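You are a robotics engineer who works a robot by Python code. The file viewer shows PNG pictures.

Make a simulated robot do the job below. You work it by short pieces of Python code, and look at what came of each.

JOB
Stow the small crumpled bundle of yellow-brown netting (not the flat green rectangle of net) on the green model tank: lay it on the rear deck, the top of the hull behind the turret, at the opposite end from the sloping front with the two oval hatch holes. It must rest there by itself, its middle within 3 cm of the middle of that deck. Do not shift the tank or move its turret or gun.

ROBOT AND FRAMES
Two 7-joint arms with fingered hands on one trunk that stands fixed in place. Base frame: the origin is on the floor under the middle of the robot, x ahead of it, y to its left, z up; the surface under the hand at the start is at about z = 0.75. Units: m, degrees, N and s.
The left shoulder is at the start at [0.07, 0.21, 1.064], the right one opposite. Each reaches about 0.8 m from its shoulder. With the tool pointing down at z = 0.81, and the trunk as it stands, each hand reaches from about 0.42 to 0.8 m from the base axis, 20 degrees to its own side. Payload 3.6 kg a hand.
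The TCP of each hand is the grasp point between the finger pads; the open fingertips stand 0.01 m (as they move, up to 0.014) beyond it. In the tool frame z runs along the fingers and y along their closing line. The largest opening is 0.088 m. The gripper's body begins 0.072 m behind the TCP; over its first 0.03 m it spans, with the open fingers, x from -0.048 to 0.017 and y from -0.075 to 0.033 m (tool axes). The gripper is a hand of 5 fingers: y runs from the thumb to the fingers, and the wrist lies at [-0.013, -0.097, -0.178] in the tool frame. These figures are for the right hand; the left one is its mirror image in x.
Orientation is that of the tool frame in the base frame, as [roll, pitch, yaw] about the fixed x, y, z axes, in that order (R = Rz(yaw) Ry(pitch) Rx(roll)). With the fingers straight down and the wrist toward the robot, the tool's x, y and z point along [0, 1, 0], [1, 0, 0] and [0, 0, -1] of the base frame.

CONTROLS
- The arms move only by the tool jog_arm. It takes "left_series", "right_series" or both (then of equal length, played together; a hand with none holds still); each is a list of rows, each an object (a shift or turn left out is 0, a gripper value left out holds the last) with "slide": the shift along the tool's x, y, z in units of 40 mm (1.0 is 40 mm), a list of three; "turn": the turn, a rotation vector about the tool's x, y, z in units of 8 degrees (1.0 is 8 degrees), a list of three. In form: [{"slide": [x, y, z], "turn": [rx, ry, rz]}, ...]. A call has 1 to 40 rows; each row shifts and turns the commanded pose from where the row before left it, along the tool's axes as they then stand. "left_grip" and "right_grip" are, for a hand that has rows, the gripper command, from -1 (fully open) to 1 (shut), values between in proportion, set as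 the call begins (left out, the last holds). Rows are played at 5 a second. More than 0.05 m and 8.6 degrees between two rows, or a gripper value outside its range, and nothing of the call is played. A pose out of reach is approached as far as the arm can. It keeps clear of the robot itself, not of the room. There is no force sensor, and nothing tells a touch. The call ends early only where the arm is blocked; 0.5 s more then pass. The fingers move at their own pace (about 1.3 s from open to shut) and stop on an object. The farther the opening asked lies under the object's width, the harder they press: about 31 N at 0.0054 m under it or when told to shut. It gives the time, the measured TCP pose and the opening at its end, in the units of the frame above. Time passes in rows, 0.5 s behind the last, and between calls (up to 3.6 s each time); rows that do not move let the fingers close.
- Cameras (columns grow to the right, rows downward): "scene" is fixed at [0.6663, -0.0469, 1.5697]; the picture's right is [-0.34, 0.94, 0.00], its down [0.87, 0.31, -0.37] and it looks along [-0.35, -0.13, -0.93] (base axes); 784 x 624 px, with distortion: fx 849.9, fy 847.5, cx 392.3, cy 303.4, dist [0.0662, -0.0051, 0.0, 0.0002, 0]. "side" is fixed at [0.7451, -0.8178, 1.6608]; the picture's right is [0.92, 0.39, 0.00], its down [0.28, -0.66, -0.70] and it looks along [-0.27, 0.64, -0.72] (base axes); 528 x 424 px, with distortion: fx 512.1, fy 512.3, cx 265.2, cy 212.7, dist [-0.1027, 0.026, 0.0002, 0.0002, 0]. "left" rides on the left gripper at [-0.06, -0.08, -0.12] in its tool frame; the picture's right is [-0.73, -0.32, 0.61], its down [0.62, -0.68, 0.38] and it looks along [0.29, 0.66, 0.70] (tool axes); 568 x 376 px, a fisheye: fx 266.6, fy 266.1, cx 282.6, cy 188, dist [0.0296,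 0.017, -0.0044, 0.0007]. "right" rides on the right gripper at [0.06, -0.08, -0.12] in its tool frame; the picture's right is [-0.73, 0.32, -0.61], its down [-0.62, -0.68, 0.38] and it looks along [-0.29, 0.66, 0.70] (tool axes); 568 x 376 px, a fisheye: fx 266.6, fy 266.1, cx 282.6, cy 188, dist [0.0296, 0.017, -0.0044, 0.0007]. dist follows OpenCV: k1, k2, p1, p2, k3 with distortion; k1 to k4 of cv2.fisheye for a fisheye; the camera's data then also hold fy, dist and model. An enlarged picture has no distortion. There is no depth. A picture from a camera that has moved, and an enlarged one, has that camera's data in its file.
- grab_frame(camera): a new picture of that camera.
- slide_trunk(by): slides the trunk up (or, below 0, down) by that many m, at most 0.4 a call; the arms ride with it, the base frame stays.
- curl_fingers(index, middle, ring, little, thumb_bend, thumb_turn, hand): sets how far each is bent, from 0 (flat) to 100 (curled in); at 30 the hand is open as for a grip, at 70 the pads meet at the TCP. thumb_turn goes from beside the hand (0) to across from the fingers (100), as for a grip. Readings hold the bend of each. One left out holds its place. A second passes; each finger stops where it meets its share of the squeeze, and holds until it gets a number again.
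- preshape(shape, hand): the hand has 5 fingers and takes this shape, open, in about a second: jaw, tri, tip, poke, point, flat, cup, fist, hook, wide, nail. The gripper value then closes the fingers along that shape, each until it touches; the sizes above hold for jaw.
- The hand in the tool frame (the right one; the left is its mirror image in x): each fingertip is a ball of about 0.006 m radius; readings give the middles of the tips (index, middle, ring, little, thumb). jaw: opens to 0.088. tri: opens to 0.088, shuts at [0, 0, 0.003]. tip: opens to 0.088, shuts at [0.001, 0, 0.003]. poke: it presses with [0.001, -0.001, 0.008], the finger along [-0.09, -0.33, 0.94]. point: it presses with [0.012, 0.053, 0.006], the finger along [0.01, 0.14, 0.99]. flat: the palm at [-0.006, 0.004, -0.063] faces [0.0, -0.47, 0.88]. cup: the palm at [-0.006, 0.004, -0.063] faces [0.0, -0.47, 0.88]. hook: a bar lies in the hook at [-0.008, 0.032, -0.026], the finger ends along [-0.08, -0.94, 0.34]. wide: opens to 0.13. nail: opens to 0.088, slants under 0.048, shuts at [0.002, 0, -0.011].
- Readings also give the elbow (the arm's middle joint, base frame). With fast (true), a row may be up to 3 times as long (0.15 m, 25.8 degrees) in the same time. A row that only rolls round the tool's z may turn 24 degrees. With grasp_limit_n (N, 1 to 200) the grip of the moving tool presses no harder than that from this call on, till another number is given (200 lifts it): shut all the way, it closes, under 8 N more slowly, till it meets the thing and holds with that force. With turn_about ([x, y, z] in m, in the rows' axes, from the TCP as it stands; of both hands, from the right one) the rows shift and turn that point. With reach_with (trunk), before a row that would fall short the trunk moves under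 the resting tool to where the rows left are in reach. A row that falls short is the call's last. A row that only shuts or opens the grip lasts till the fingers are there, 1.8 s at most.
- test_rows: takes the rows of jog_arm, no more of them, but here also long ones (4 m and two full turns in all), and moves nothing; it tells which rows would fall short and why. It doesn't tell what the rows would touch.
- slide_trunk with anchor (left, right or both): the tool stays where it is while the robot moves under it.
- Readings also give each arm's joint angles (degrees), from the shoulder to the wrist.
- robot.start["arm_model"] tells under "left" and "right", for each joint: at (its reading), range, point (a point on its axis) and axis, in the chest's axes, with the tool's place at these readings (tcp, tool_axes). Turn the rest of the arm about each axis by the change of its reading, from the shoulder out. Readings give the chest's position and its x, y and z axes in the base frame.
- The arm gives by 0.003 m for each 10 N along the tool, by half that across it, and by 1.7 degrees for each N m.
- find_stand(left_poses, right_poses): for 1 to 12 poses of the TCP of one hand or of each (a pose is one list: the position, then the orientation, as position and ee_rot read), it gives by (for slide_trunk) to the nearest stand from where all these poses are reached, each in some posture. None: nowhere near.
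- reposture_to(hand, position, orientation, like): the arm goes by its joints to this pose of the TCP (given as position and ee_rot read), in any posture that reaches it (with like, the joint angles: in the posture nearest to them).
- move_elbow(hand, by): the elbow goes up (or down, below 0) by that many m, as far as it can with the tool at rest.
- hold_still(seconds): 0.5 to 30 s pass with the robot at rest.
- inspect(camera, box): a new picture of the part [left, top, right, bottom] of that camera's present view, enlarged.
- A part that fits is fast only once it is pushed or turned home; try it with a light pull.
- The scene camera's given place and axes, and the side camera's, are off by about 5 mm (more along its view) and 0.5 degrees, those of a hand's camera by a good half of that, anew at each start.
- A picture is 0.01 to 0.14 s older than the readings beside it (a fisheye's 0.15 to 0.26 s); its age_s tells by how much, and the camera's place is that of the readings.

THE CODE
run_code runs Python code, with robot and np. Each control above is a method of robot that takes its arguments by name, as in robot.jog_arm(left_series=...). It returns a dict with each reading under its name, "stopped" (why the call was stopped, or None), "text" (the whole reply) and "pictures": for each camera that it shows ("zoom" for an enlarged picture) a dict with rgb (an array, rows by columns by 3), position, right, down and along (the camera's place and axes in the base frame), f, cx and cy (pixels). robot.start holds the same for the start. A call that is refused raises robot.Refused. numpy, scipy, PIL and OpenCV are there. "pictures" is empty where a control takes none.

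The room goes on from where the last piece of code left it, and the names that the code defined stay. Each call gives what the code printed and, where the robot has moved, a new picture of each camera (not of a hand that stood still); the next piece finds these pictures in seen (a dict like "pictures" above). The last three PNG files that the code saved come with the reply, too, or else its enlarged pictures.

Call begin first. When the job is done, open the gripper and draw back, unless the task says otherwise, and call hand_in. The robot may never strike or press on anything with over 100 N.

Request:
begin()

```text
The code runs in /workdir/runs/start0.
t: 0.0
left_position: [0.566, 0.0634, 0.963]
left_ee_rot: [-179.9, 0.0, 90.1]
left_width: 0.0874
left_shape: jaw
left_bend: [30.0, 30.0, 30.0, 30.0, 30.0, 97.0]
left_fingertips: [[-0.0051, 0.0493, 0.0024], [0.0089, 0.0501, 0.0032], [0.023, 0.0505, 0.0005], [0.0365, 0.0484, -0.0153], [-0.0005, -0.0497, 0.0007]]
left_joint angles: [102.1, 30.5, -91.2, 101.2, 66.0, -80.9, 72.8]
left_elbow: [0.3414, 0.343, 1.1219]
right_position: [0.4473, -0.2977, 1.0438]
right_ee_rot: [-179.8, -0.1, 90.1]
right_width: 0.0875
right_shape: jaw
right_bend: [30.0, 30.0, 30.0, 30.0, 30.0, 97.0]
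right_fingertips: [[0.005, 0.0493, 0.002], [-0.0091, 0.0509, 0.003], [-0.023, 0.0497, 0.0001], [-0.0363, 0.0473, -0.0163], [0.0003, -0.0498, 0.0018]]
right_joint angles: [-2.5, 119.4, 20.1, 123.6, 97.6, -59.0, 46.5]
right_elbow: [0.1041, -0.4713, 1.2222]
trunk travel left (down, up): [-0.6, 0.34]
chest position: [0.0035, -0.0011, 1.065]
chest axes: [[1.0, 0.0, -0.0025], [0.0, 1.0, 0.0008], [0.0025, -0.0008, 1.0]]
at 0 s; pictures: scene, right, left, side
```

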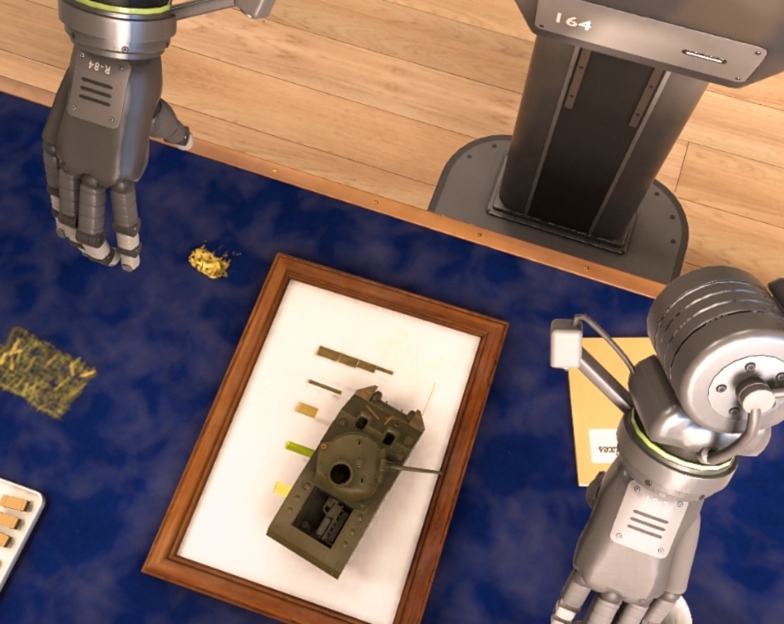

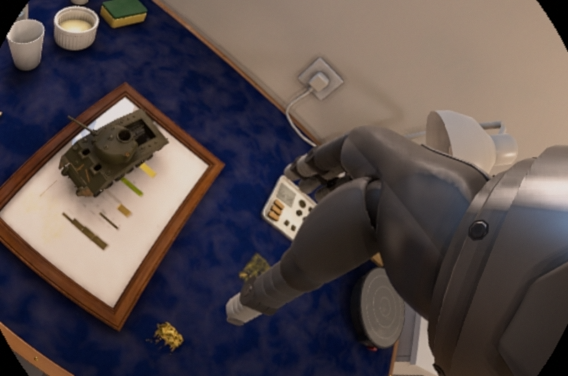

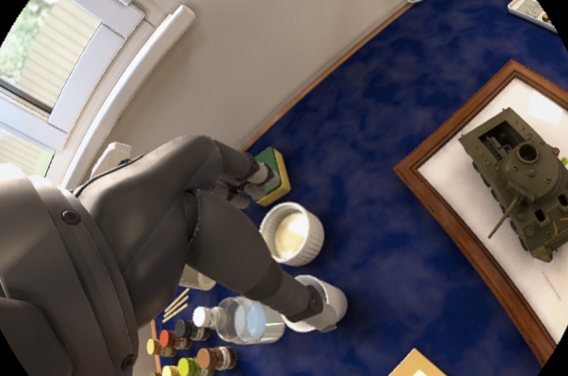

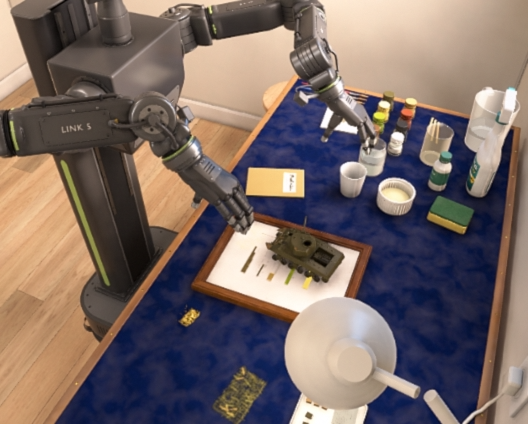

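```python
from PIL import Image
import json
print(robot.start.keys())
print(robot.start["arm_model"])
for k,v in robot.start["pictures"].items():
    print(k,{a:b for a,b in v.items() if a!='rgb'})
z1=robot.inspect(camera="scene",box=[250,370,450,590])
z2=robot.inspect(camera="scene",box=[165,225,255,295])
z3=robot.inspect(camera="side",box=[250,205,360,295])
print(z1['text'])
```

```text
dict_keys(['stopped', 'text', 't', 'left_position', 'left_ee_rot', 'left_width', 'left_shape', 'left_bend', 'left_fingertips', 'left_joint angles', 'left_elbow', 'right_position', 'right_ee_rot', 'right_width', 'right_shape', 'right_bend', 'right_fingertips', 'right_joint angles', 'right_elbow', 'trunk travel left (down, up)', 'chest position', 'chest axes', 'pictures', 'arm_model'])
{'left': {'at': [102.07, 30.54, -91.15, 101.17, 65.97, -80.94, 72.83], 'range': [[-66.0, 170.0], [-23.0, 147.0], [-147.0, 147.0], [2.0, 144.0], [-164.0, 164.0], [-81.0, 81.0], [-172.0, 172.0]], 'point': [[0.0673, 0.1432, 0.0002], [0.0673, 0.2112, 0.0001], [0.1448, 0.2579, 0.0169], [0.3402, 0.342, 0.0585], [0.3976, 0.2638, 0.069], [0.4626, 0.077, 0.0792], [0.4959, 0.077, 0.0354]], 'axis': [[0.0, -1.0, 0.0008], [-0.2116, 0.0008, 0.9774], [-0.8418, -0.5083, -0.1818], [0.2016, 0.0165, -0.9793], [-0.3282, 0.9432, -0.0517], [-0.7608, -0.2964, -0.5774], [-0.6046, 0.0001, 0.7966]], 'slides': [False, False, False, False, False, False, False], 'tcp': [0.5601, 0.0643, -0.0982], 'tool_axes': [[-0.0009, 1.0, -0.0009], [1.0, 0.0009, 0.0034], [0.0034, -0.0009, -1.0]]}, 'right': {'at': [-2.46, 119.42, 20.13, 123.56, 97.65, -58.97, 46.48], 'range': [[-66.0, 170.0], [-23.0, 147.0], [-147.0, 147.0], [2.0, 144.0], [-164.0, 164.0], [-81.0, 81.0], [-172.0, 172.0]], 'point': [[0.0673, -0.1415, 0.0004], [0.0673, -0.2094, 0.0005],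 [0.0692, -0.2895, 0.0457], [0.1011, -0.4716, 0.1589], [0.1896, -0.432, 0.17], [0.3443, -0.3087, 0.1593], [0.3776, -0.3087, 0.1155]], 'axis': [[0.0, -1.0, 0.0008], [-0.9992, 0.0, 0.0404], [0.0199, -0.8706, 0.4916], [-0.3107, 0.4619, 0.8307], [0.781, 0.6223, -0.0539], [0.5784, -0.6878, 0.4386], [0.6047, 0.0005, -0.7965]], 'slides': [False, False, False, False, False, False, False], 'tcp': [0.4418, -0.2961, -0.0182], 'tool_axes': [[-0.0012, 1.0, -0.0002], [1.0, 0.0012, 0.0036], [0.0036, -0.0002, -1.0]]}}
scene {'position': array([ 0.6663, -0.0469,  1.5697]), 'right': array([-0.3389,  0.9408,  0.    ]), 'down': array([ 0.8732,  0.3145, -0.3722]), 'along': array([-0.3502, -0.1261, -0.9281]), 'f': 849.9, 'cx': 392.3, 'cy': 303.4, 'fy': 847.5, 'dist': array([ 0.0662, -0.0051,  0.    ,  0.0002,  0.    ]), 'model': 'radial', 'age_s': 0.036}
right {'position': array([ 0.3661, -0.2373,  1.1624]), 'right': array([ 0.3256, -0.7261,  0.6056]), 'down': array([-0.6806, -0.6246, -0.3829]), 'along': array([ 0.6563, -0.2875, -0.6976]), 'f': 266.6, 'cx': 282.6, 'cy': 188.0, 'fy': 266.1, 'dist': array([ 0.0296,  0.017 , -0.0044,  0.0007]), 'model': 'fisheye', 'age_s': 0.214}
left {'position': array([0.4844, 0.0038, 1.0825]), 'right': array([-0.3239, -0.726 , -0.6067]), 'down': array([-0.6831,  0.6232, -0.381 ]), 'along': array([ 0.6546,  0.291 , -0.6977]), 'f': 266.6, 'cx': 282.6, 'cy': 188.0, 'fy': 266.1, 'dist': array([ 0.0296,  0.017 , -0.0044,  0.0007]), 'model': 'fisheye', 'age_s': 0.173}
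side {'position': array([ 0.7451, -0.8178,  1.6608]), 'right': array([0.9206, 0.3906, 0.    ]), 'down': array([ 0.2802, -0.6604, -0.6967]), 'along': array([-0.2721,  0.6414, -0.7174]), 'f': 512.1, 'cx': 265.2, 'cy': 212.7, 'fy': 512.3, 'dist': array([-0.1027,  0.026 ,  0.0002,  0.0002,  0.    ]), 'model': 'radial', 'age_s': 0.042}
2.88 times; it has an f, cx and cy of its own
at 0 s; pictures: 002_zoom.png, 003_zoom.png, 004_zoom.png
```

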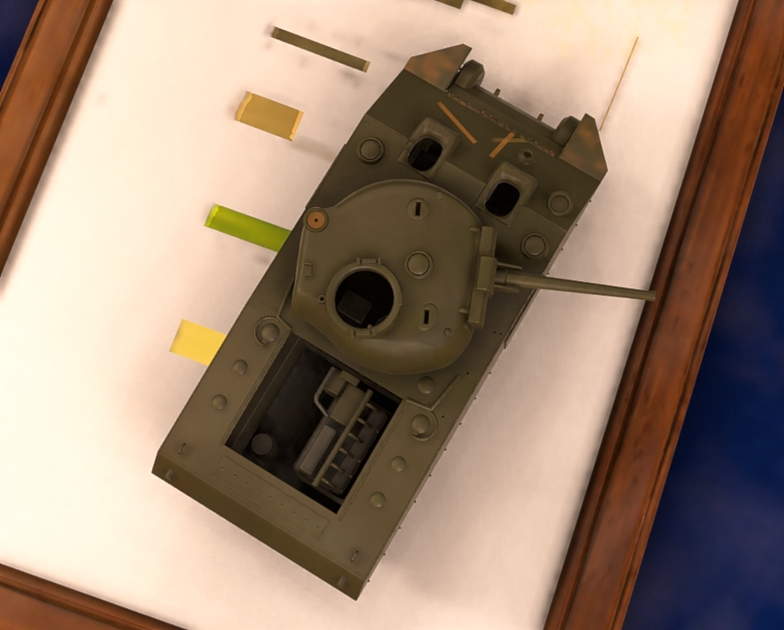

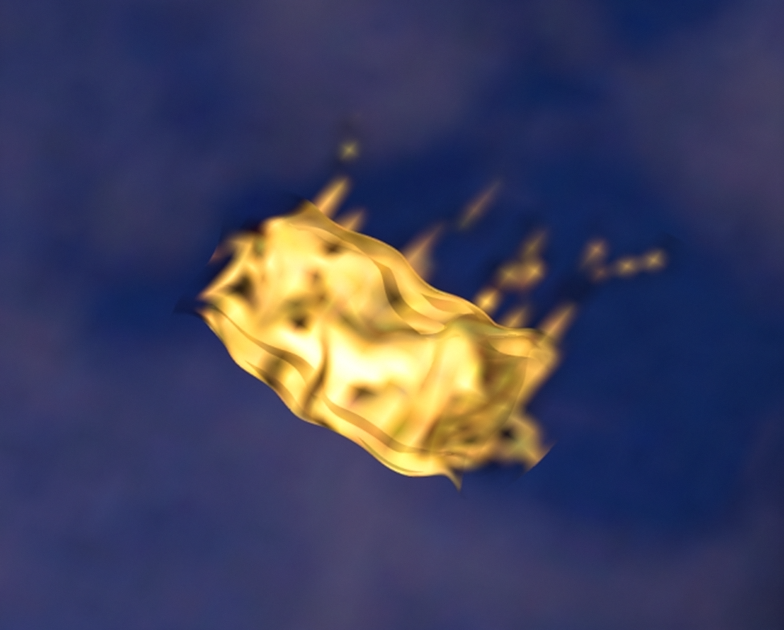

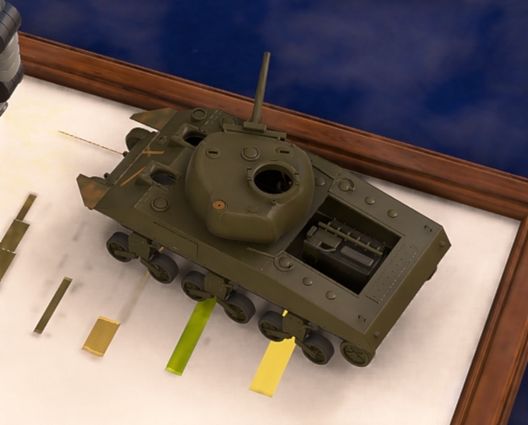

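```python
import cv2
from scipy.spatial.transform import Rotation as Rot
def ray(p,u,v):
    x=(u-p['cx'])/p['f']; y=(v-p['cy'])/p.get('fy',p['f'])
    m=p.get('model')
    if 'dist' in p and p['dist'] is not None:
        K=np.array([[p['f'],0,p['cx']],[0,p.get('fy',p['f']),p['cy']],[0,0,1.]])
        pt=np.array([[[u,v]]],float)
        if m=='fisheye':
            x,y=cv2.fisheye.undistortPoints(pt,K,np.array(p['dist'],float))[0,0]
        else:
            x,y=cv2.undistortPoints(pt,K,np.array(p['dist'],float))[0,0]
    d=np.array(p['along'])+x*np.array(p['right'])+y*np.array(p['down'])
    return np.array(p['position']),d/np.linalg.norm(d)
def onz(p,u,v,z):
    o,d=ray(p,u,v); return o+d*(z-o[2])/d[2]
def tri(*obs):
    A=np.zeros((3,3));b=np.zeros(3);rs=[]
    for p,u,v in obs:
        o,d=ray(p,u,v);M=np.eye(3)-np.outer(d,d);A+=M;b+=M@o;rs.append((o,M))
    X=np.linalg.solve(A,b)
    return X,[round(float(np.linalg.norm(M@(X-o))),4) for o,M in rs]
def proj(p,X):
    X=np.atleast_2d(X)-np.array(p['position'])
    c=np.stack([X@p['right'],X@p['down'],X@p['along']],1)
    K=np.array([[p['f'],0,p['cx']],[0,p.get('fy',p['f']),p['cy']],[0,0,1.]])
    if p.get('dist') is not None:
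        if p.get('model')=='fisheye':
            return cv2.fisheye.projectPoints(c.reshape(-1,1,3),np.zeros(3),np.zeros(3),K,np.array(p['dist'],float))[0].reshape(-1,2)
        return cv2.projectPoints(c,np.zeros(3),np.zeros(3),K,np.array(p['dist'],float))[0].reshape(-1,2)
    return (c[:,:2]/c[:,2:])*[K[0,0],K[1,1]]+[p['cx'],p['cy']]
np.set_printoptions(precision=4,suppress=True)
A=z1['pictures']['zoom'];B=z3['pictures']['zoom'];C=z2['pictures']['zoom']
print({a:b for a,b in A.items() if a!='rgb'})
pts={'open_fr':((291,332),(303,223)), 'x':((291,332),(286,255)),'open_fl':((406,399),(330,193)),'open_rr':((224,445),(358,296)),'open_rl':((336,516),(402,236)),
'orange':((317,219),(219,205)),'gun tip':((655,296),(267,53)),'rear r':((160,453),(364,334)),'rear l':((365,582),(441,226)),'cupola':((362,298),(273,180)),'cap r':((267,329),(285,262)),'cap l':((422,425),(345,185))}
for k,(a,b) in pts.items(): print(k,*tri((A,*a),(B,*b)))
S=robot.start['pictures']
print('bundle',tri((S['scene'],208,263),(S['side'],189,317),(S['right'],168,335)))
z4=robot.inspect(camera="side",box=[165,298,215,338])
z5=robot.inspect(camera="right",box=[135,310,205,360])
z6=robot.inspect(camera="left",box=[450,90,568,270])
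```

```text
{'position': array([ 0.6663, -0.0469,  1.5697]), 'right': array([-0.3389,  0.9408,  0.    ]), 'down': array([ 0.8732,  0.3145, -0.3722]), 'along': array([-0.3502, -0.1261, -0.9281]), 'f': 2448.2, 'cx': 513.3, 'cy': -192.1, 'age_s': 0.036}
open_fr [ 0.5709 -0.1512  0.8405] [0.0005, 0.0005]
x [ 0.5668 -0.1544  0.8191] [0.0008, 0.0008]
open_fl [ 0.5739 -0.1142  0.8216] [0.0009, 0.0009]
open_rr [ 0.6039 -0.1614  0.8159] [0.0014, 0.0014]
open_rl [ 0.6118 -0.1221  0.8174] [0.0015, 0.0015]
orange [ 0.5351 -0.1565  0.841 ] [0.0014, 0.0014]
gun tip [ 0.5212 -0.0536  0.8341] [0.0014, 0.0014]
rear r [ 0.6126 -0.1789  0.8141] [0.0013, 0.0013]
rear l [ 0.6261 -0.1074  0.8149] [0.0016, 0.0016]
cupola [ 0.5529 -0.135   0.8431] [0.0015, 0.0015]
cap r [ 0.5687 -0.1611  0.8226] [0.001, 0.001]
cap l [ 0.579  -0.107   0.8217] [0.0013, 0.0013]
bundle (array([ 0.3809, -0.3483,  0.761 ]), [0.0052, 0.0047, 0.0064])
at 0 s; pictures: 005_zoom.png, 006_zoom.png, 007_zoom.png
```

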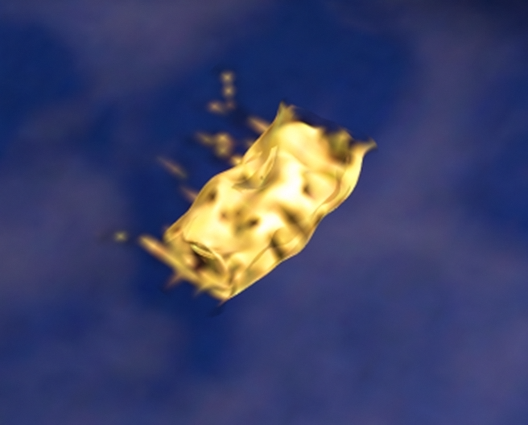

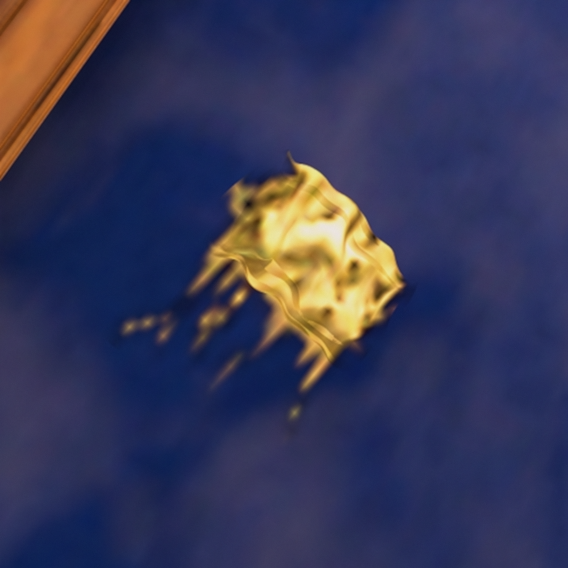

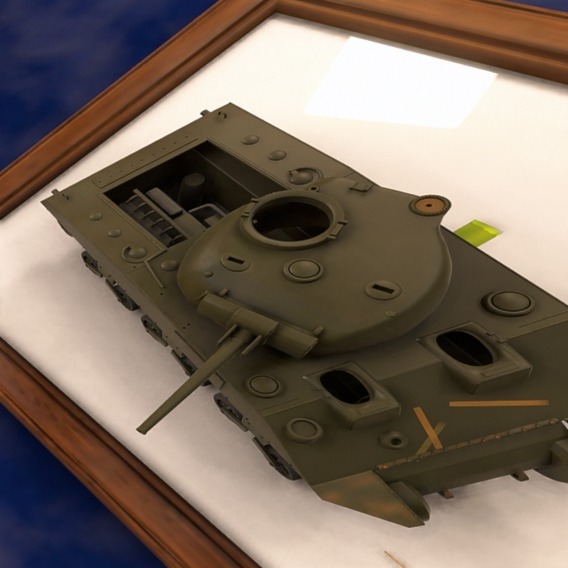

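```python
D=z4['pictures']['zoom'];E=z5['pictures']['zoom'];F=z6['pictures']['zoom']
for k,(a,b,c) in {'tip far-left':((459,488),(376,144),(290,153)),'far-right':((200,305),(222,302),(405,287)),'speck1':((349,149),(121,237),(294,413)),'speck2':((654,259),(227,76),(128,327)),'near right':((310,204),(165,235),(335,357))}.items():
    print(k,tri((C,*a),(D,*b)),tri((C,*a),(E,*c)),tri((C,*a),(D,*b),(E,*c)))
print('lamp',tri((S['side'],350,358),(S['right'],500,148)))
print('frame corner',tri((S['scene'],277,253),(S['side'],191,287),(S['right'],120,331)))
print('frame corner',tri((S['scene'],142,571),(S['right'],225,165)))
for k,(a,b,c) in {'open_rr':((224,445),(358,296),(207,139)),'open_rl':((336,516),(402,236),(104,193)),'orange':((317,219),(219,205),(429,205)),'gun tip':((655,296),(267,53),(141,431)),'cap r':((267,329),(285,262),(303,176)),'cap l':((422,425),(345,185),(135,253))}.items():
    print(k,tri((A,*a),(F,*c)),tri((A,*a),(B,*b),(F,*c)))
z7=robot.inspect(camera="scene",box=[275,470,375,570])
z8=robot.inspect(camera="side",box=[295,235,355,290])
z9=robot.inspect(camera="right",box=[110,95,180,165])
```

```text
tip far-left (array([ 0.3975, -0.3331,  0.7687]), [0.0023, 0.0023]) (array([ 0.3988, -0.3297,  0.7673]), [0.0034, 0.0034]) (array([ 0.3971, -0.3307,  0.7662]), [0.0035, 0.0031, 0.004])
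far-right (array([ 0.3848, -0.3736,  0.7636]), [0.0021, 0.0021]) (array([ 0.3869, -0.3692,  0.7642]), [0.0035, 0.0035]) (array([ 0.3848, -0.3711,  0.761 ]), [0.0033, 0.0034, 0.0046])
speck1 (array([ 0.3584, -0.3669,  0.7602]), [0.0024, 0.0024]) (array([ 0.36  , -0.3628,  0.7593]), [0.0039, 0.0039]) (array([ 0.3579, -0.3643,  0.7569]), [0.0038, 0.0034, 0.0047])
speck2 (array([ 0.3595, -0.3263,  0.7607]), [0.0024, 0.0024]) (array([ 0.3617, -0.3216,  0.7625]), [0.0038, 0.0038]) (array([ 0.3592, -0.3235,  0.7581]), [0.0037, 0.0035, 0.0047])
near right (array([ 0.3686, -0.3661,  0.7659]), [0.0025, 0.0025]) (array([ 0.3709, -0.3621,  0.7659]), [0.0033, 0.0033]) (array([ 0.3687, -0.3637,  0.7635]), [0.0033, 0.0037, 0.0043])
lamp (array([ 0.7258, -0.534 ,  1.1613]), [0.0021, 0.0021])
frame corner (array([ 0.3506, -0.2845,  0.7695]), [0.003, 0.0035, 0.005])
frame corner (array([ 0.6818, -0.275 ,  0.7732]), [0.0021, 0.0021])
open_rr (array([ 0.6057, -0.1617,  0.7985]), [0.0028, 0.0028]) (array([ 0.6033, -0.1578,  0.8086]), [0.0047, 0.0025, 0.0038])
open_rl (array([ 0.6133, -0.1216,  0.7978]), [0.0027, 0.0027]) (array([ 0.6106, -0.1181,  0.8094]), [0.005, 0.0024, 0.0037])
orange (array([ 0.5347, -0.1579,  0.8203]), [0.0024, 0.0024]) (array([ 0.5339, -0.1527,  0.8333]), [0.0049, 0.0027, 0.0039])
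gun tip (array([ 0.5199, -0.0508,  0.8117]), [0.0033, 0.0033]) (array([ 0.5196, -0.0489,  0.8274]), [0.0049, 0.0019, 0.004])
cap r (array([ 0.5692, -0.1619,  0.8017]), [0.003, 0.003]) (array([ 0.5676, -0.157 ,  0.8142]), [0.0053, 0.0024, 0.0042])
cap l (array([ 0.5799, -0.1056,  0.8023]), [0.0033, 0.0033]) (array([ 0.578 , -0.1026,  0.814 ]), [0.0051, 0.0022, 0.004])
at 0 s; pictures: 008_zoom.png, 009_zoom.png, 010_zoom.png
```

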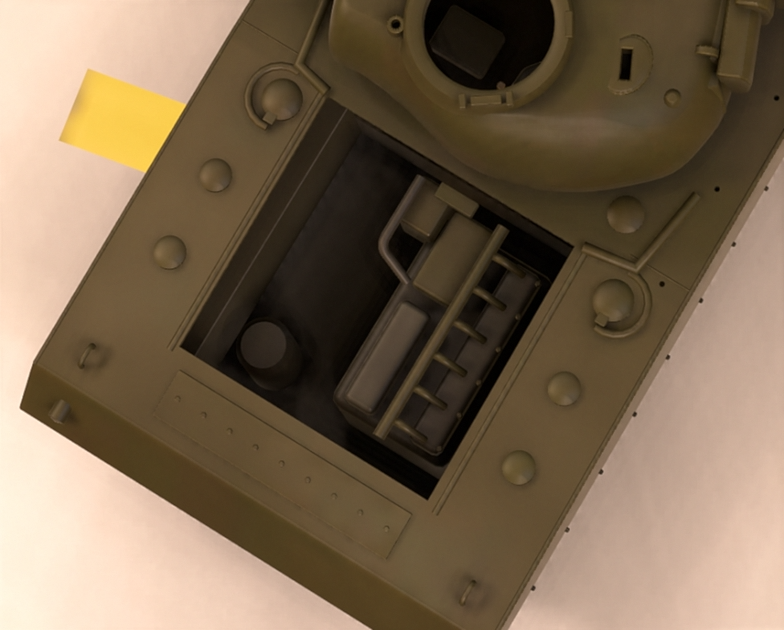

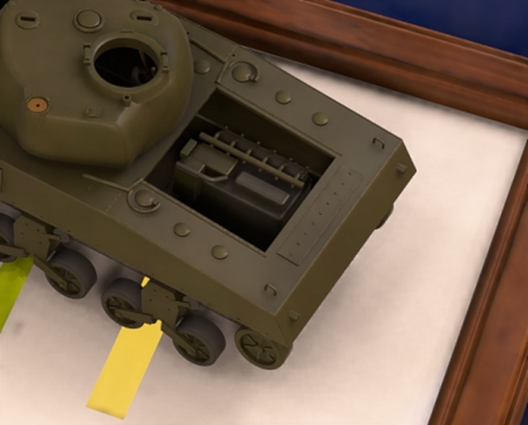

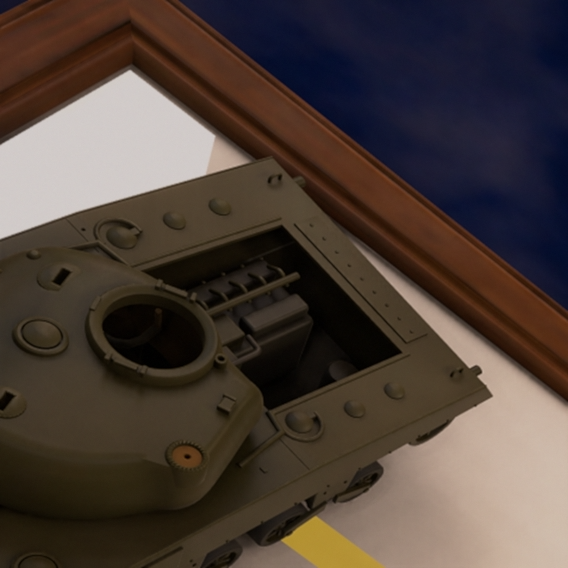

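```python
state=dict(robot.start)
def upd(r):
    for k,v in r.items():
        if k not in('pictures',): state[k]=v
    return r
def Rof(e): return Rot.from_euler('xyz',e,degrees=True).as_matrix()
def pose(h): return np.array(state[h+'_position'],float),Rof(state[h+'_ee_rot'])
R0=np.array([[0,1,0],[1,0,0],[0,0,-1.]]).T
def Ry(yaw=0,pitch=0,roll=0):
    return Rot.from_euler('z',yaw,degrees=True).as_matrix()@Rot.from_euler('y',pitch,degrees=True).as_matrix()@Rot.from_euler('x',roll,degrees=True).as_matrix()@R0
def rows_to(p0,Ra,p1,Rb,step=0.025,astep=6):
    rv=Rot.from_matrix(Ra.T@Rb).as_rotvec()
    n=int(max(1,np.ceil(np.linalg.norm(p1-p0)/step),np.ceil(np.degrees(np.linalg.norm(rv))/astep)))
    rows=[];R=Ra.copy()
    for i in range(n):
        rows.append({'slide':list(map(float,R.T@(p1-p0)/n/0.04)),'turn':list(map(float,np.degrees(rv)/n/8))})
        R=R@Rot.from_rotvec(rv/n).as_matrix()
    return rows
def go(h,p,R=None,step=0.025,astep=6,test=False,**kw):
    p0,Ra=pose(h)
    if R is None:R=Ra
    rows=rows_to(p0,Ra,np.array(p,float),R,step,astep)
    if test:
        r=robot.test_rows(**{h+'_series':rows}); print(r['text']); return r
    r=upd(robot.jog_arm(**{h+'_series':rows},**kw))
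    print(h,state[h+'_position'],state[h+'_ee_rot'],'w',state[h+'_width'],'stopped',r['stopped'],'J',state[h+'_joint angles'])
    return r
go('right',[0.53,-0.26,0.92],Ry(0),test=True)
print(robot.find_stand(right_poses=[[0.38,-0.348,0.757,180,0,90],[0.60,-0.14,0.82,180,0,90],[0.60,-0.14,0.82,180,0,80]])['text'])
r=go('right',[0.53,-0.26,0.92],Ry(0))
print(r['text'])
robot.hold_still(seconds=0.5)
V={}
V['r1']=robot.inspect(camera='right',box=[60,60,260,260])['pictures']['zoom']
```

```text
every row is in reach
right fingertips at the last pose, as now bent (base frame): [[0.578, -0.254, 0.918], [0.579, -0.268, 0.917], [0.579, -0.282, 0.92], [0.577, -0.295, 0.936], [0.479, -0.259, 0.919]]
by: 0.0
right [0.5302, -0.2608, 0.9211] [-179.8, -0.1, 90.1] w 0.0877 stopped None J [-34.6, 133.6, 24.8, 115.7, 77.4, -38.3, 67.8]
t: 2.7
left_position: [0.5662, 0.0637, 0.963]
left_ee_rot: [-179.9, -0.1, 90.1]
left_width: 0.0874
left_shape: jaw
left_bend: [30.0, 30.0, 30.0, 30.0, 30.0, 97.0]
left_fingertips: [[-0.0051, 0.0493, 0.0024], [0.0089, 0.0501, 0.0032], [0.023, 0.0505, 0.0005], [0.0365, 0.0484, -0.0153], [-0.0005, -0.0497, 0.0007]]
left_joint angles: [102.1, 30.5, -91.1, 101.2, 66.0, -81.0, 72.8]
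left_elbow: [0.3414, 0.343, 1.1219]
right_position: [0.5302, -0.2608, 0.9211]
right_ee_rot: [-179.8, -0.1, 90.1]
right_width: 0.0877
right_shape: jaw
right_bend: [30.0, 30.0, 30.0, 30.0, 30.0, 97.0]
right_fingertips: [[0.005, 0.0493, 0.002], [-0.0091, 0.0509, 0.003], [-0.023, 0.0497, 0.0001], [-0.0363, 0.0473, -0.0163], [0.0003, -0.0498, 0.0018]]
right_joint angles: [-34.6, 133.6, 24.8, 115.7, 77.4, -38.3, 67.8]
right_elbow: [0.2147, -0.4245, 1.2289]
right joints allow a turn about the tool's z of: [60.0, -100.0]
trunk travel left (down, up): [-0.6, 0.34]
chest position: [0.0039, -0.0009, 1.065]
chest axes: [[1.0, 0.0, -0.0029], [0.0, 1.0, 0.0006], [0.0029, -0.0006, 1.0]]
at 3 s; pictures: scene, right, side, 015_zoom.png
```

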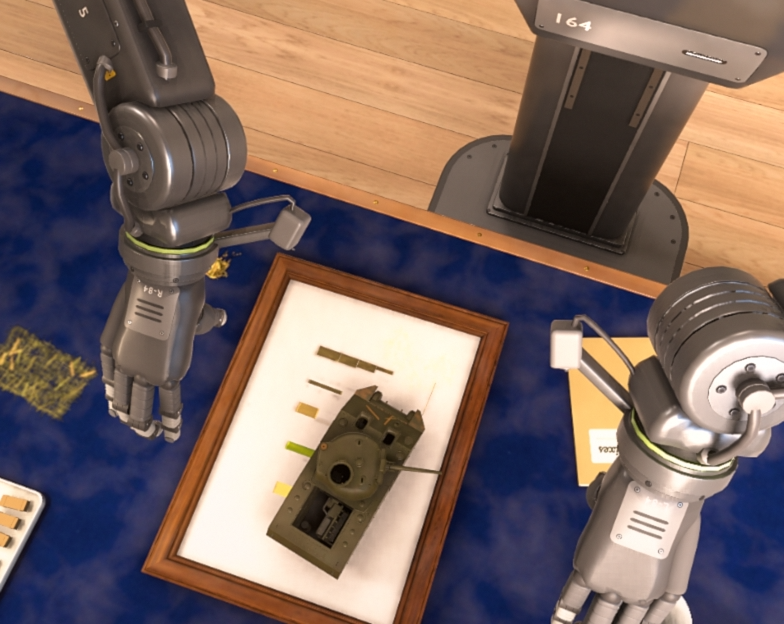

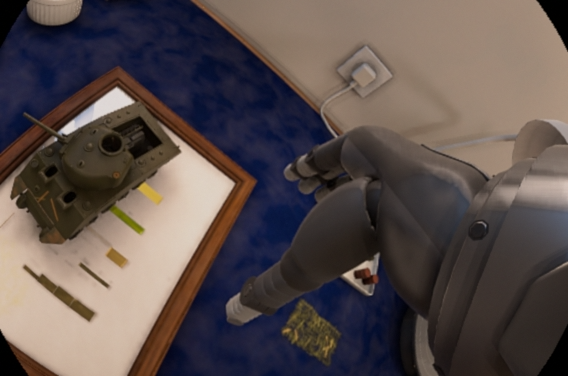

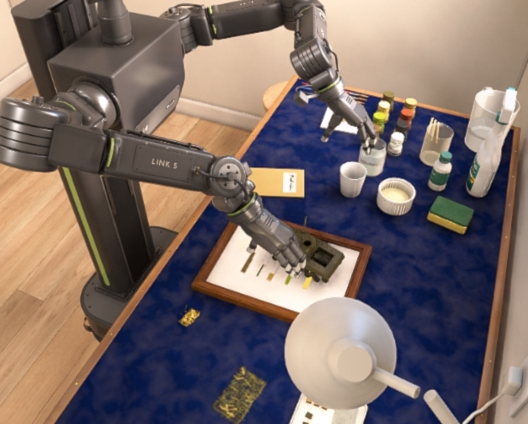

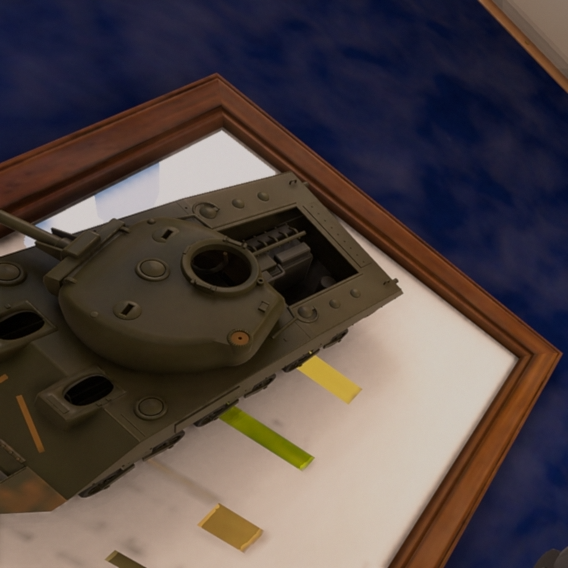

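```python
V['r1b']=robot.inspect(camera='right',box=[75,95,195,215])['pictures']['zoom']
V['s1']=robot.inspect(camera='scene',box=[100,290,260,450])['pictures']['zoom']
ST={'1':dict(state)}
r=go('right',[0.65,-0.24,0.88],Ry(0))
upd(robot.hold_still(seconds=0.5));ST['2']=dict(state)
p=robot.grab_frame(camera='right')['pictures']['right']
c=proj(p,[0.58,-0.137,0.815])[0];print(c)
V['r2']=robot.inspect(camera='right',box=[max(0,int(c[0]-80)),int(c[1]-80),int(c[0]+80),int(c[1]+80)])['pictures']['zoom']
```

```text
right [0.648, -0.2381, 0.8805] [179.8, 0.1, 90.1] w 0.0877 stopped None J [-59.4, 145.3, 39.2, 85.4, 86.6, -35.2, 55.1]
[ 52.3791 251.8051]
at 5 s; pictures: scene, right, side, 017_zoom.png, 018_zoom.png, 022_zoom.png
```

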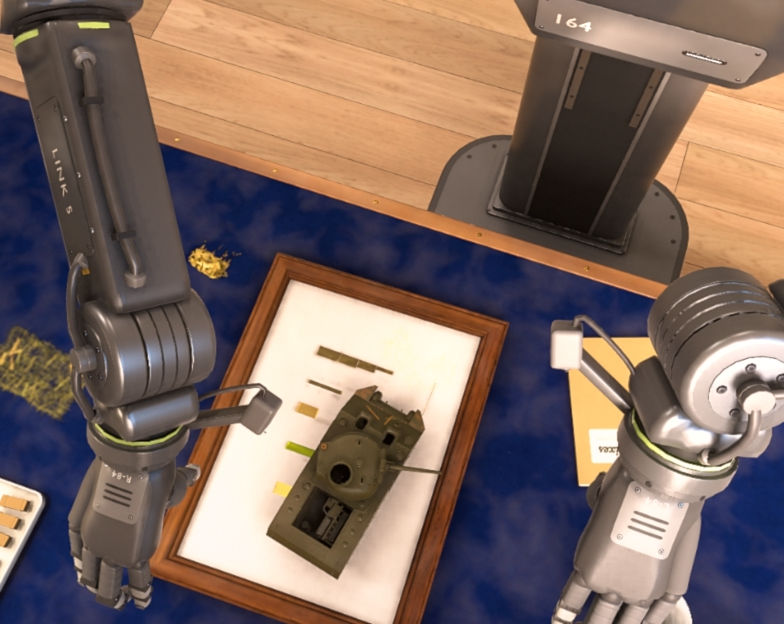

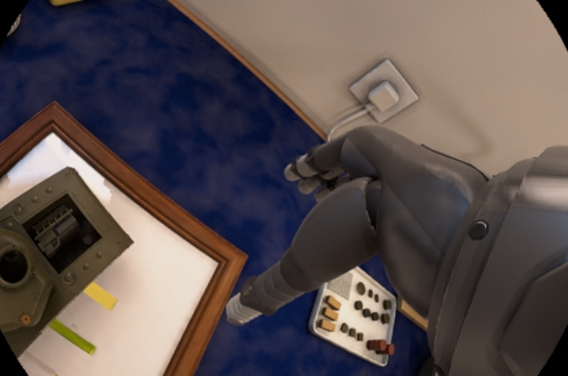

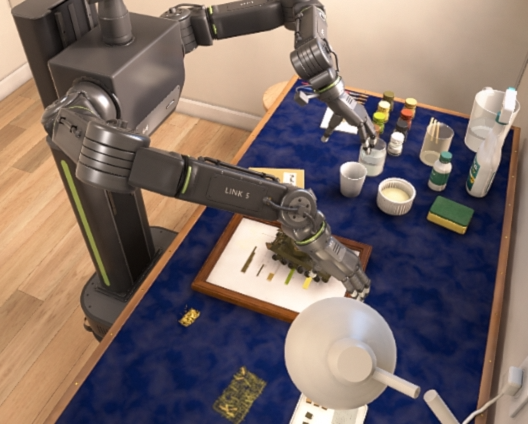

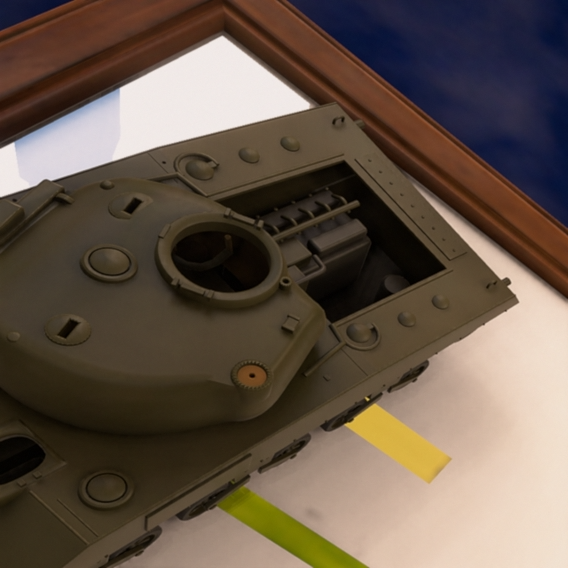

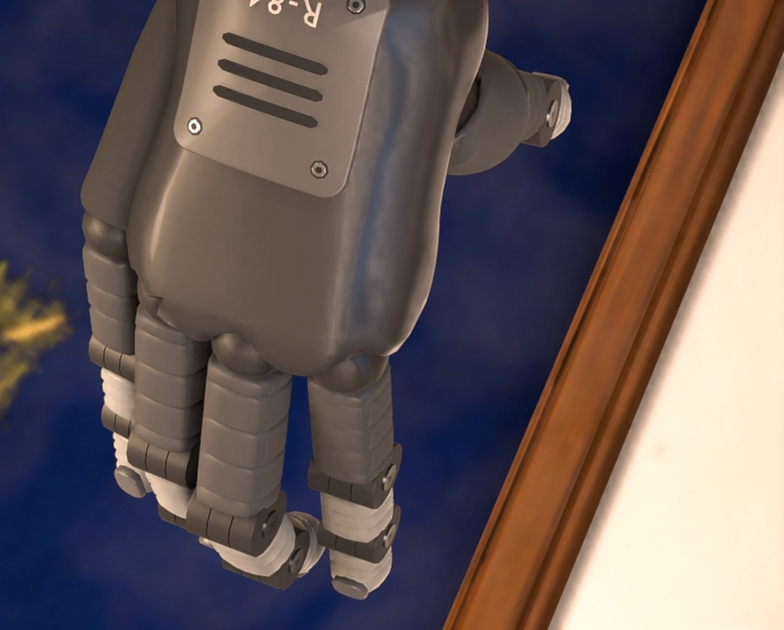

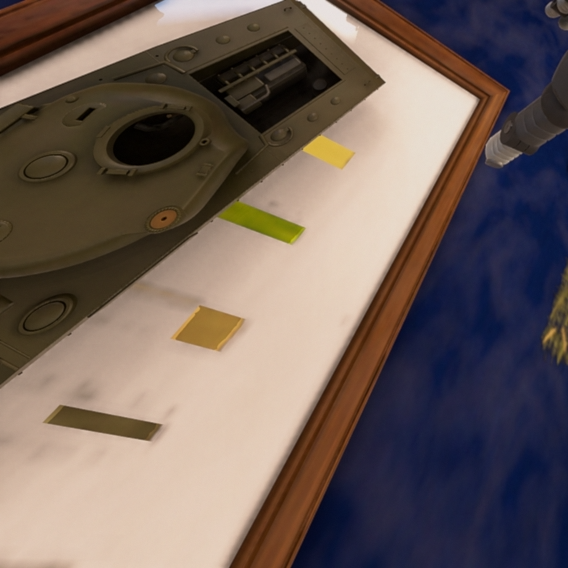

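```python
V['r2b']=robot.inspect(camera='right',box=[20,160,140,280])['pictures']['zoom']
r=go('right',[0.60,-0.17,0.89],Ry(30))
upd(robot.hold_still(seconds=0.5));ST['3']=dict(state)
p=robot.grab_frame(camera='right')['pictures']['right']
c=proj(p,[0.585,-0.137,0.815])[0];print(c)
V['r3']=robot.inspect(camera='right',box=[max(0,int(c[0]-75)),int(c[1]-75),int(c[0]+75),int(c[1]+75)])['pictures']['zoom']
```

```text
right [0.6023, -0.169, 0.8901] [-179.8, 0.1, 119.9] w 0.0877 stopped None J [-60.5, 140.5, 47.6, 93.9, 98.9, -31.9, 20.7]
[183.5313 232.1565]
at 7 s; pictures: scene, right, side, 024_zoom.png, 028_zoom.png
```

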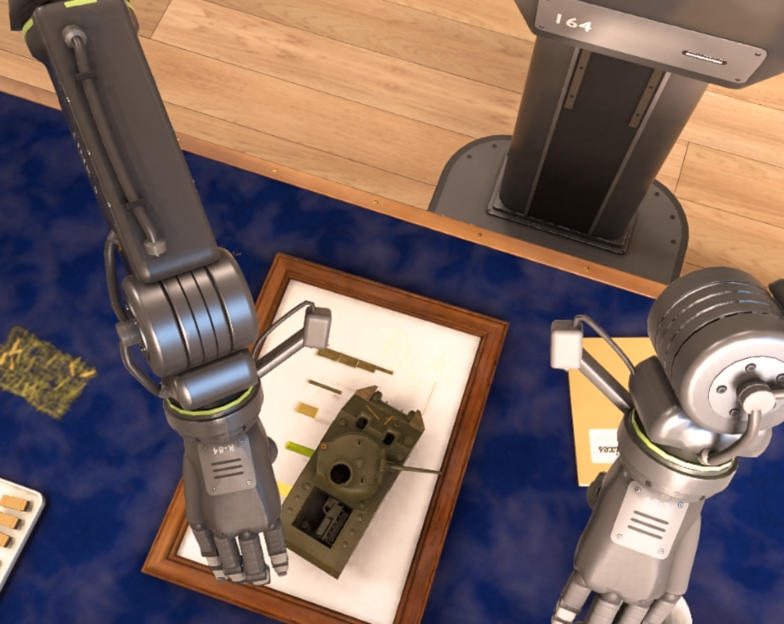

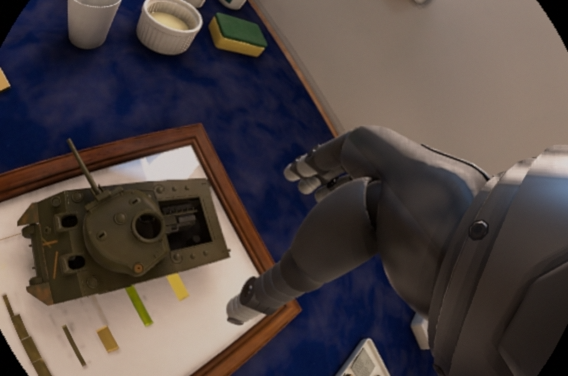

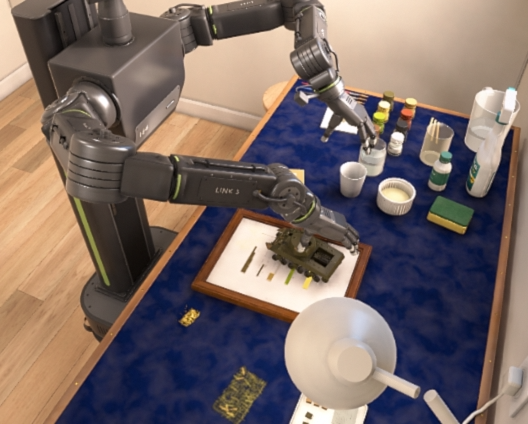

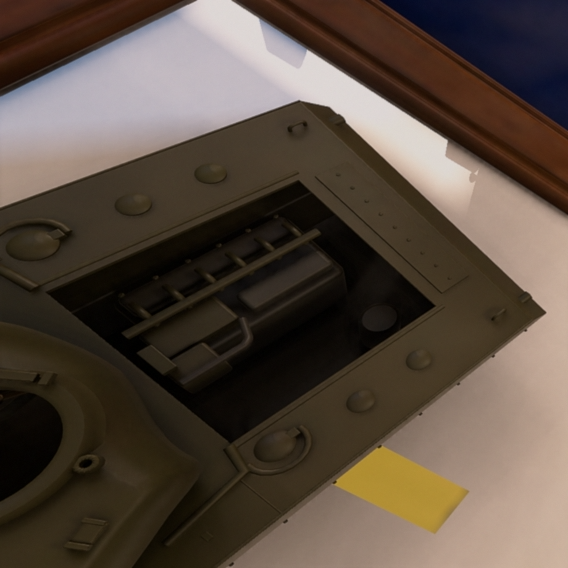

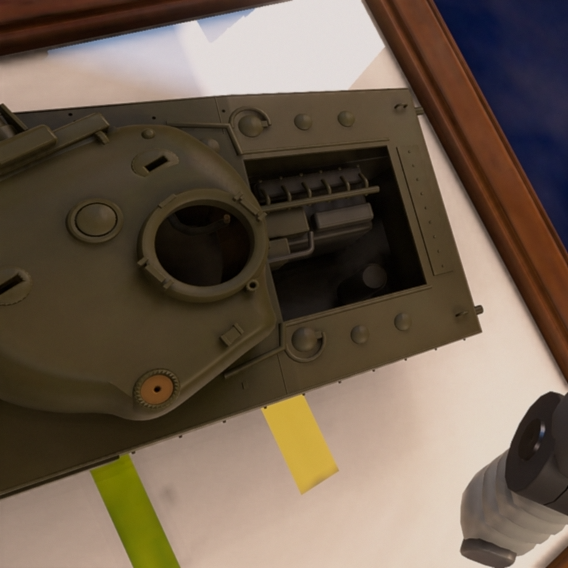

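```python
r=go('right',[0.45,-0.33,0.90],Ry(0))
r=go('right',[0.38,-0.39,0.82],Ry(0))
upd(robot.hold_still(seconds=0.5));ST['4']=dict(state)
p=robot.grab_frame(camera='right')['pictures']['right']
c=proj(p,[0.381,-0.348,0.757])[0];print(c)
V['r4']=robot.inspect(camera='right',box=[max(0,int(c[0]-50)),int(c[1]-50),int(c[0]+50),int(c[1]+50)])['pictures']['zoom']
```

```text
right [0.4494, -0.3308, 0.8983] [179.9, -0.3, 90.0] w 0.0877 stopped None J [-24.5, 95.9, 24.4, 129.1, 66.5, -59.8, 49.9]
right [0.3785, -0.3912, 0.8218] [180.0, -0.2, 90.0] w 0.0877 stopped None J [-35.7, 58.7, 36.9, 132.9, 55.7, -69.8, 22.1]
[183.1269 222.8389]
at 12 s; pictures: scene, right, side, 034_zoom.png
```

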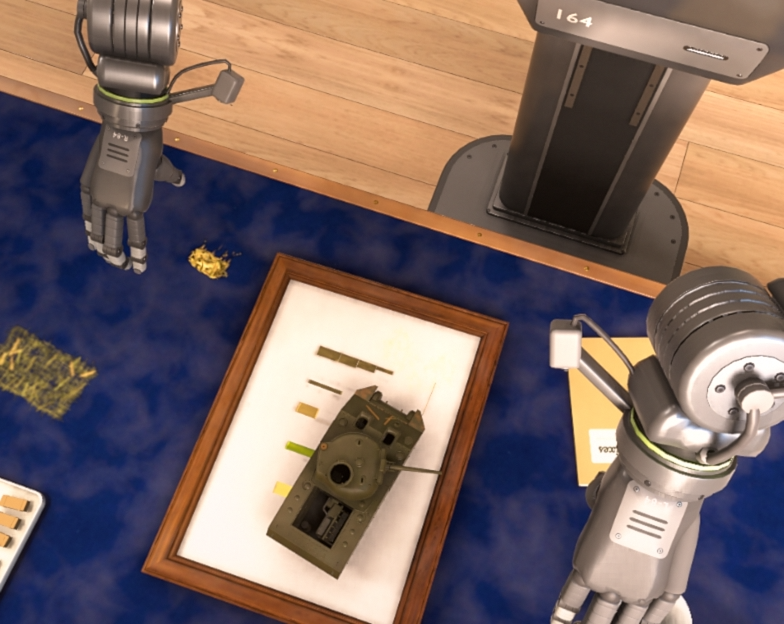

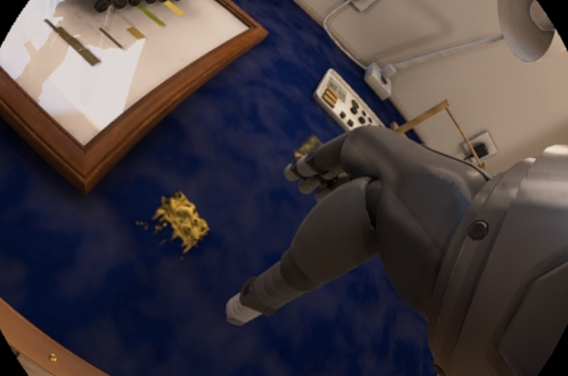

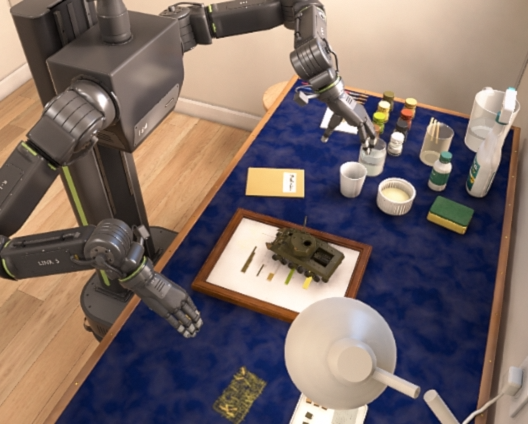

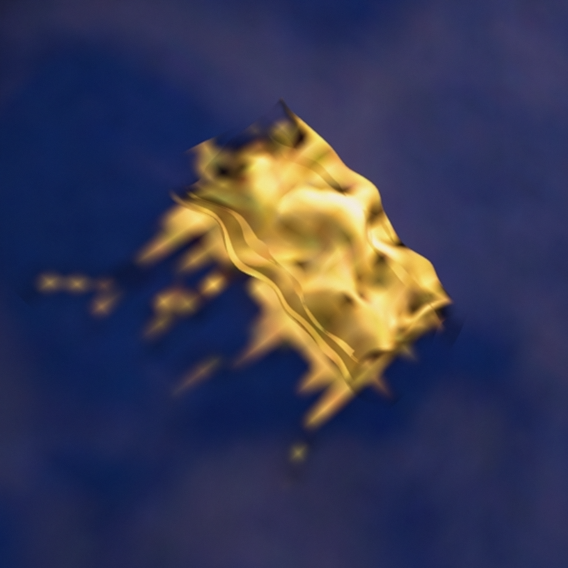

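```python
from scipy.optimize import least_squares
print(state['right_elbow'])
Z7=z7['pictures']['zoom'];Z8=z8['pictures']['zoom'];Z9=z9['pictures']['zoom']
OBS=[('scene',A,{'orange':(317,219),'gun':(655,296)}),
('side',B,{'gun':(267,53)}),
('scene',Z7,{'orr':(179,347),'orl':(428,499),'ofl':(575,247),'ofr':(328,95),'r1':(215,175),'r2':(169,252),'l1':(564,388),'l2':(518,467),'y1':(88,69),'y2':(59,140),'cr':(34,361),'pipe_r':(378,436),'pipe_f':(503,227),'cyl':(264,344)}),
('side',Z8,{'orr':(266,252),'orl':(336,156),'ofl':(218,88),'ofr':(139,179),'r1':(181,229),'r2':(219,251),'l1':(283,97),'l2':(320,118),'orange':(38,105),'y1':(87,406),'y2':(125,419),'cr':(277,317),'cl':(402,139),'pipe_r':(304,185),'pipe_f':(199,135)}),
('right',Z9,{'orr':(403,353),'orl':(283,224),'orange':(186,456),'r1':(354,408),'r2':(393,390),'l1':(175,218),'l2':(219,205),'pipe_r':(299,275)}),
('right',V['r1b'],{'orr':(447,268),'orl':(345,160),'orange':(252,375),'r1':(406,318),'r2':(440,300),'l1':(249,154),'l2':(290,143),'y1':(429,483),'y2':(452,458),'pipe_r':(358,203)}),
('right',V['r2b'],{'orr':(436,306),'orl':(300,180),'ofl':(45,291),'ofr':(231,442),'r1':(361,399),'r2':(418,358),'l1':(133,203),'l2':(210,172),'y1':(435,533),'y2':(469,491),'cl':(300,101),'pipe_r':(318,233),'pipe_f':(125,335),'cyl':(379,318)}),
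('right',V['r3'],{'orr':(427,284),'orl':(387,146),'ofl':(243,159),'orange':(157,389),'r1':(361,334),'r2':(402,321),'l1':(303,120),'l2':(346,118),'y1':(302,494),'y2':(339,470),'pipe_r':(379,189),'cyl':(374,276)}),
('left',F,{'orr':(207,139),'orl':(104,193),'orange':(429,205),'r1':(278,154),'r2':(250,138),'l1':(114,231),'l2':(96,216),'gun':(141,431)}),
('scene',C,{'s1':(349,149),'s2':(654,259),'bfl':(459,488),'bfr':(200,305),'bnr':(310,204),'bnl':(538,335)}),
('side',D,{'s1':(121,237),'s2':(227,76),'bfl':(376,144),'bfr':(222,302),'bnr':(165,235),'bnl':(283,103)}),
('right',E,{'s1':(294,413),'s2':(128,327),'bfl':(290,153),'bfr':(405,287),'bnr':(335,357),'bnl':(212,250)}),
('right',V['r4'],{'s1':(298,453),'s2':(48,283),'bfl':(281,101),'bfr':(452,302),'bnr':(353,383),'bnl':(172,196)}),
]
CAM=['scene','side','right','left']
def corr(p,o):
    M=np.array([p['right'],p['down'],p['along']]).T
    U,_,Vt=np.linalg.svd(M);M=U@Vt
    M2=M@Rot.from_rotvec(o[3:]).as_matrix()
    q=dict(p);q['position']=np.array(p['position'])+M@o[:3];q['right'],q['down'],q['along']=M2.T
    return q
def BA():
    names=sorted({k for _,_,d in OBS for k in d})
    X0=[tri(*[(p,*d[k]) for c,p,d in OBS if k in d])[0] for k in names]
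    def res(x):
        off=x[:24].reshape(4,6);P=dict(zip(names,x[24:].reshape(-1,3)));r=[]
        for c,p,d in OBS:
            q=corr(p,off[CAM.index(c)])
            for k,uv in d.items():
                dist=np.linalg.norm(P[k]-q['position'])
                r+=list((proj(q,P[k])[0]-uv)/q['f']*dist/0.0005)
        for i,c in enumerate(CAM):
            s=1 if i<2 else 0.55
            r+=list(off[i,:3]/(np.array([.004,.004,.007])*s))+list(off[i,3:]/(np.radians(.4)*s))
        return np.array(r)
    s=least_squares(res,np.r_[np.zeros(24),np.ravel(X0)],loss='soft_l1',x_scale=0.001)
    off=dict(zip(CAM,s.x[:24].reshape(4,6)));P=dict(zip(names,s.x[24:].reshape(-1,3)))
    print('rms',np.sqrt(np.mean(s.fun**2)))
    return off,P
OFF,P=BA()
for c in CAM:print(c,OFF[c][:3],np.degrees(OFF[c][3:]))
for k in P:print(k,P[k])
```

```text
[0.0043, -0.4822, 0.9386]
rms 0.9586415804730278
scene [ 0.0053  0.0028 -0.0144] [0.0217 0.283  0.3713]
side [ 0.0016  0.0002 -0.0008] [-0.1434  0.2387  0.7143]
right [-0.0016  0.0018 -0.0025] [-0.1208  0.207  -0.1188]
left [-0.0046  0.0001 -0.0006] [ 0.2337 -0.0011  0.1984]
bfl [ 0.3953 -0.3288  0.7603]
bfr [ 0.3832 -0.3693  0.7574]
bnl [ 0.3737 -0.3264  0.76  ]
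bnr [ 0.3666 -0.3619  0.759 ]
cl [ 0.6301 -0.1008  0.8021]
cr [ 0.616  -0.1741  0.8024]
cyl [ 0.6016 -0.1464  0.7888]
gun [ 0.5222 -0.0436  0.8195]
l1 [ 0.5951 -0.102   0.8067]
l2 [ 0.6069 -0.1043  0.805 ]
ofl [ 0.5765 -0.1071  0.8073]
ofr [ 0.5684 -0.1478  0.8093]
orange [ 0.5361 -0.1496  0.8286]
orl [ 0.6149 -0.1152  0.8037]
orr [ 0.6071 -0.1552  0.8037]
pipe_f [ 0.5762 -0.1188  0.7994]
pipe_r [ 0.6089 -0.1252  0.7995]
r1 [ 0.5836 -0.1588  0.8072]
r2 [ 0.5956 -0.1609  0.8058]
s1 [ 0.3557 -0.3622  0.7528]
s2 [ 0.357  -0.3212  0.7526]
y1 [ 0.5698 -0.1907  0.7577]
y2 [ 0.5811 -0.1908  0.7578]
at 12 s; pictures: none, as the robot has not moved
```

```python
r=upd(robot.preshape(shape='tri',hand='right'));print(r['right_fingertips'],r['right_bend'],r['right_width'])
Z=[{'slide':[0,0,0],'turn':[0,0,0]}]
for g in [-0.3,0.0,0.25,0.55,0.0]:
    r=upd(robot.jog_arm(right_series=Z*3,right_grip=g));print(g,r['right_width'],r['right_fingertips'])
r=go('right',[0.345,-0.375,0.80],Ry(-12))
upd(robot.hold_still(seconds=0.5));ST['5']=dict(state)
p=robot.grab_frame(camera='right')['pictures']['right']
c=proj(p,[0.379,-0.346,0.757])[0];print(c)
V['r5']=robot.inspect(camera='right',box=[max(0,int(c[0]-50)),int(c[1]-50),int(c[0]+50),int(c[1]+50)])['pictures']['zoom']
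```

```text
[[0.0075, 0.0486, 0.0017], [-0.0068, 0.0492, 0.0036], [-0.0212, -0.0059, -0.0435], [-0.0303, -0.0088, -0.0462], [0.0003, -0.0498, 0.0018]] [31.0, 30.0, 93.0, 92.0, 30.0, 97.0] 0.0864
-0.3 0.0587 [[0.0071, 0.0353, 0.0037], [-0.0065, 0.0335, 0.0031], [-0.0212, -0.0065, -0.0465], [-0.0303, -0.0073, -0.0519], [0.0001, -0.035, 0.0028]]
0.0 0.042 [[0.0068, 0.0267, 0.0037], [-0.0073, 0.0283, 0.0032], [-0.0212, -0.0065, -0.0465], [-0.0315, -0.006, -0.0523], [0.0005, -0.0277, 0.0032]]
0.25 0.0315 [[0.0069, 0.0224, 0.0033], [-0.0072, 0.022, 0.0023], [-0.0212, -0.0065, -0.0465], [-0.031, -0.0074, -0.0514], [0.0004, -0.0232, 0.0025]]
0.55 0.0196 [[0.0071, 0.0149, 0.0035], [-0.0067, 0.0158, 0.0027], [-0.0212, -0.0065, -0.0465], [-0.0299, -0.0067, -0.0525], [0.0003, -0.0158, 0.002]]
0.0 0.0426 [[0.0085, 0.0279, 0.004], [-0.0069, 0.0268, 0.0036], [-0.0212, -0.0065, -0.0465], [-0.0299, -0.0067, -0.0525], [-0.0005, -0.0281, 0.003]]
right [0.3454, -0.3772, 0.799] [179.9, 0.4, 78.1] w 0.0426 stopped None J [-43.0, 54.6, 36.1, 142.0, 41.3, -72.9, 39.1]
[217.0636 192.5214]
at 21 s; pictures: scene, right, side, 045_zoom.png
```

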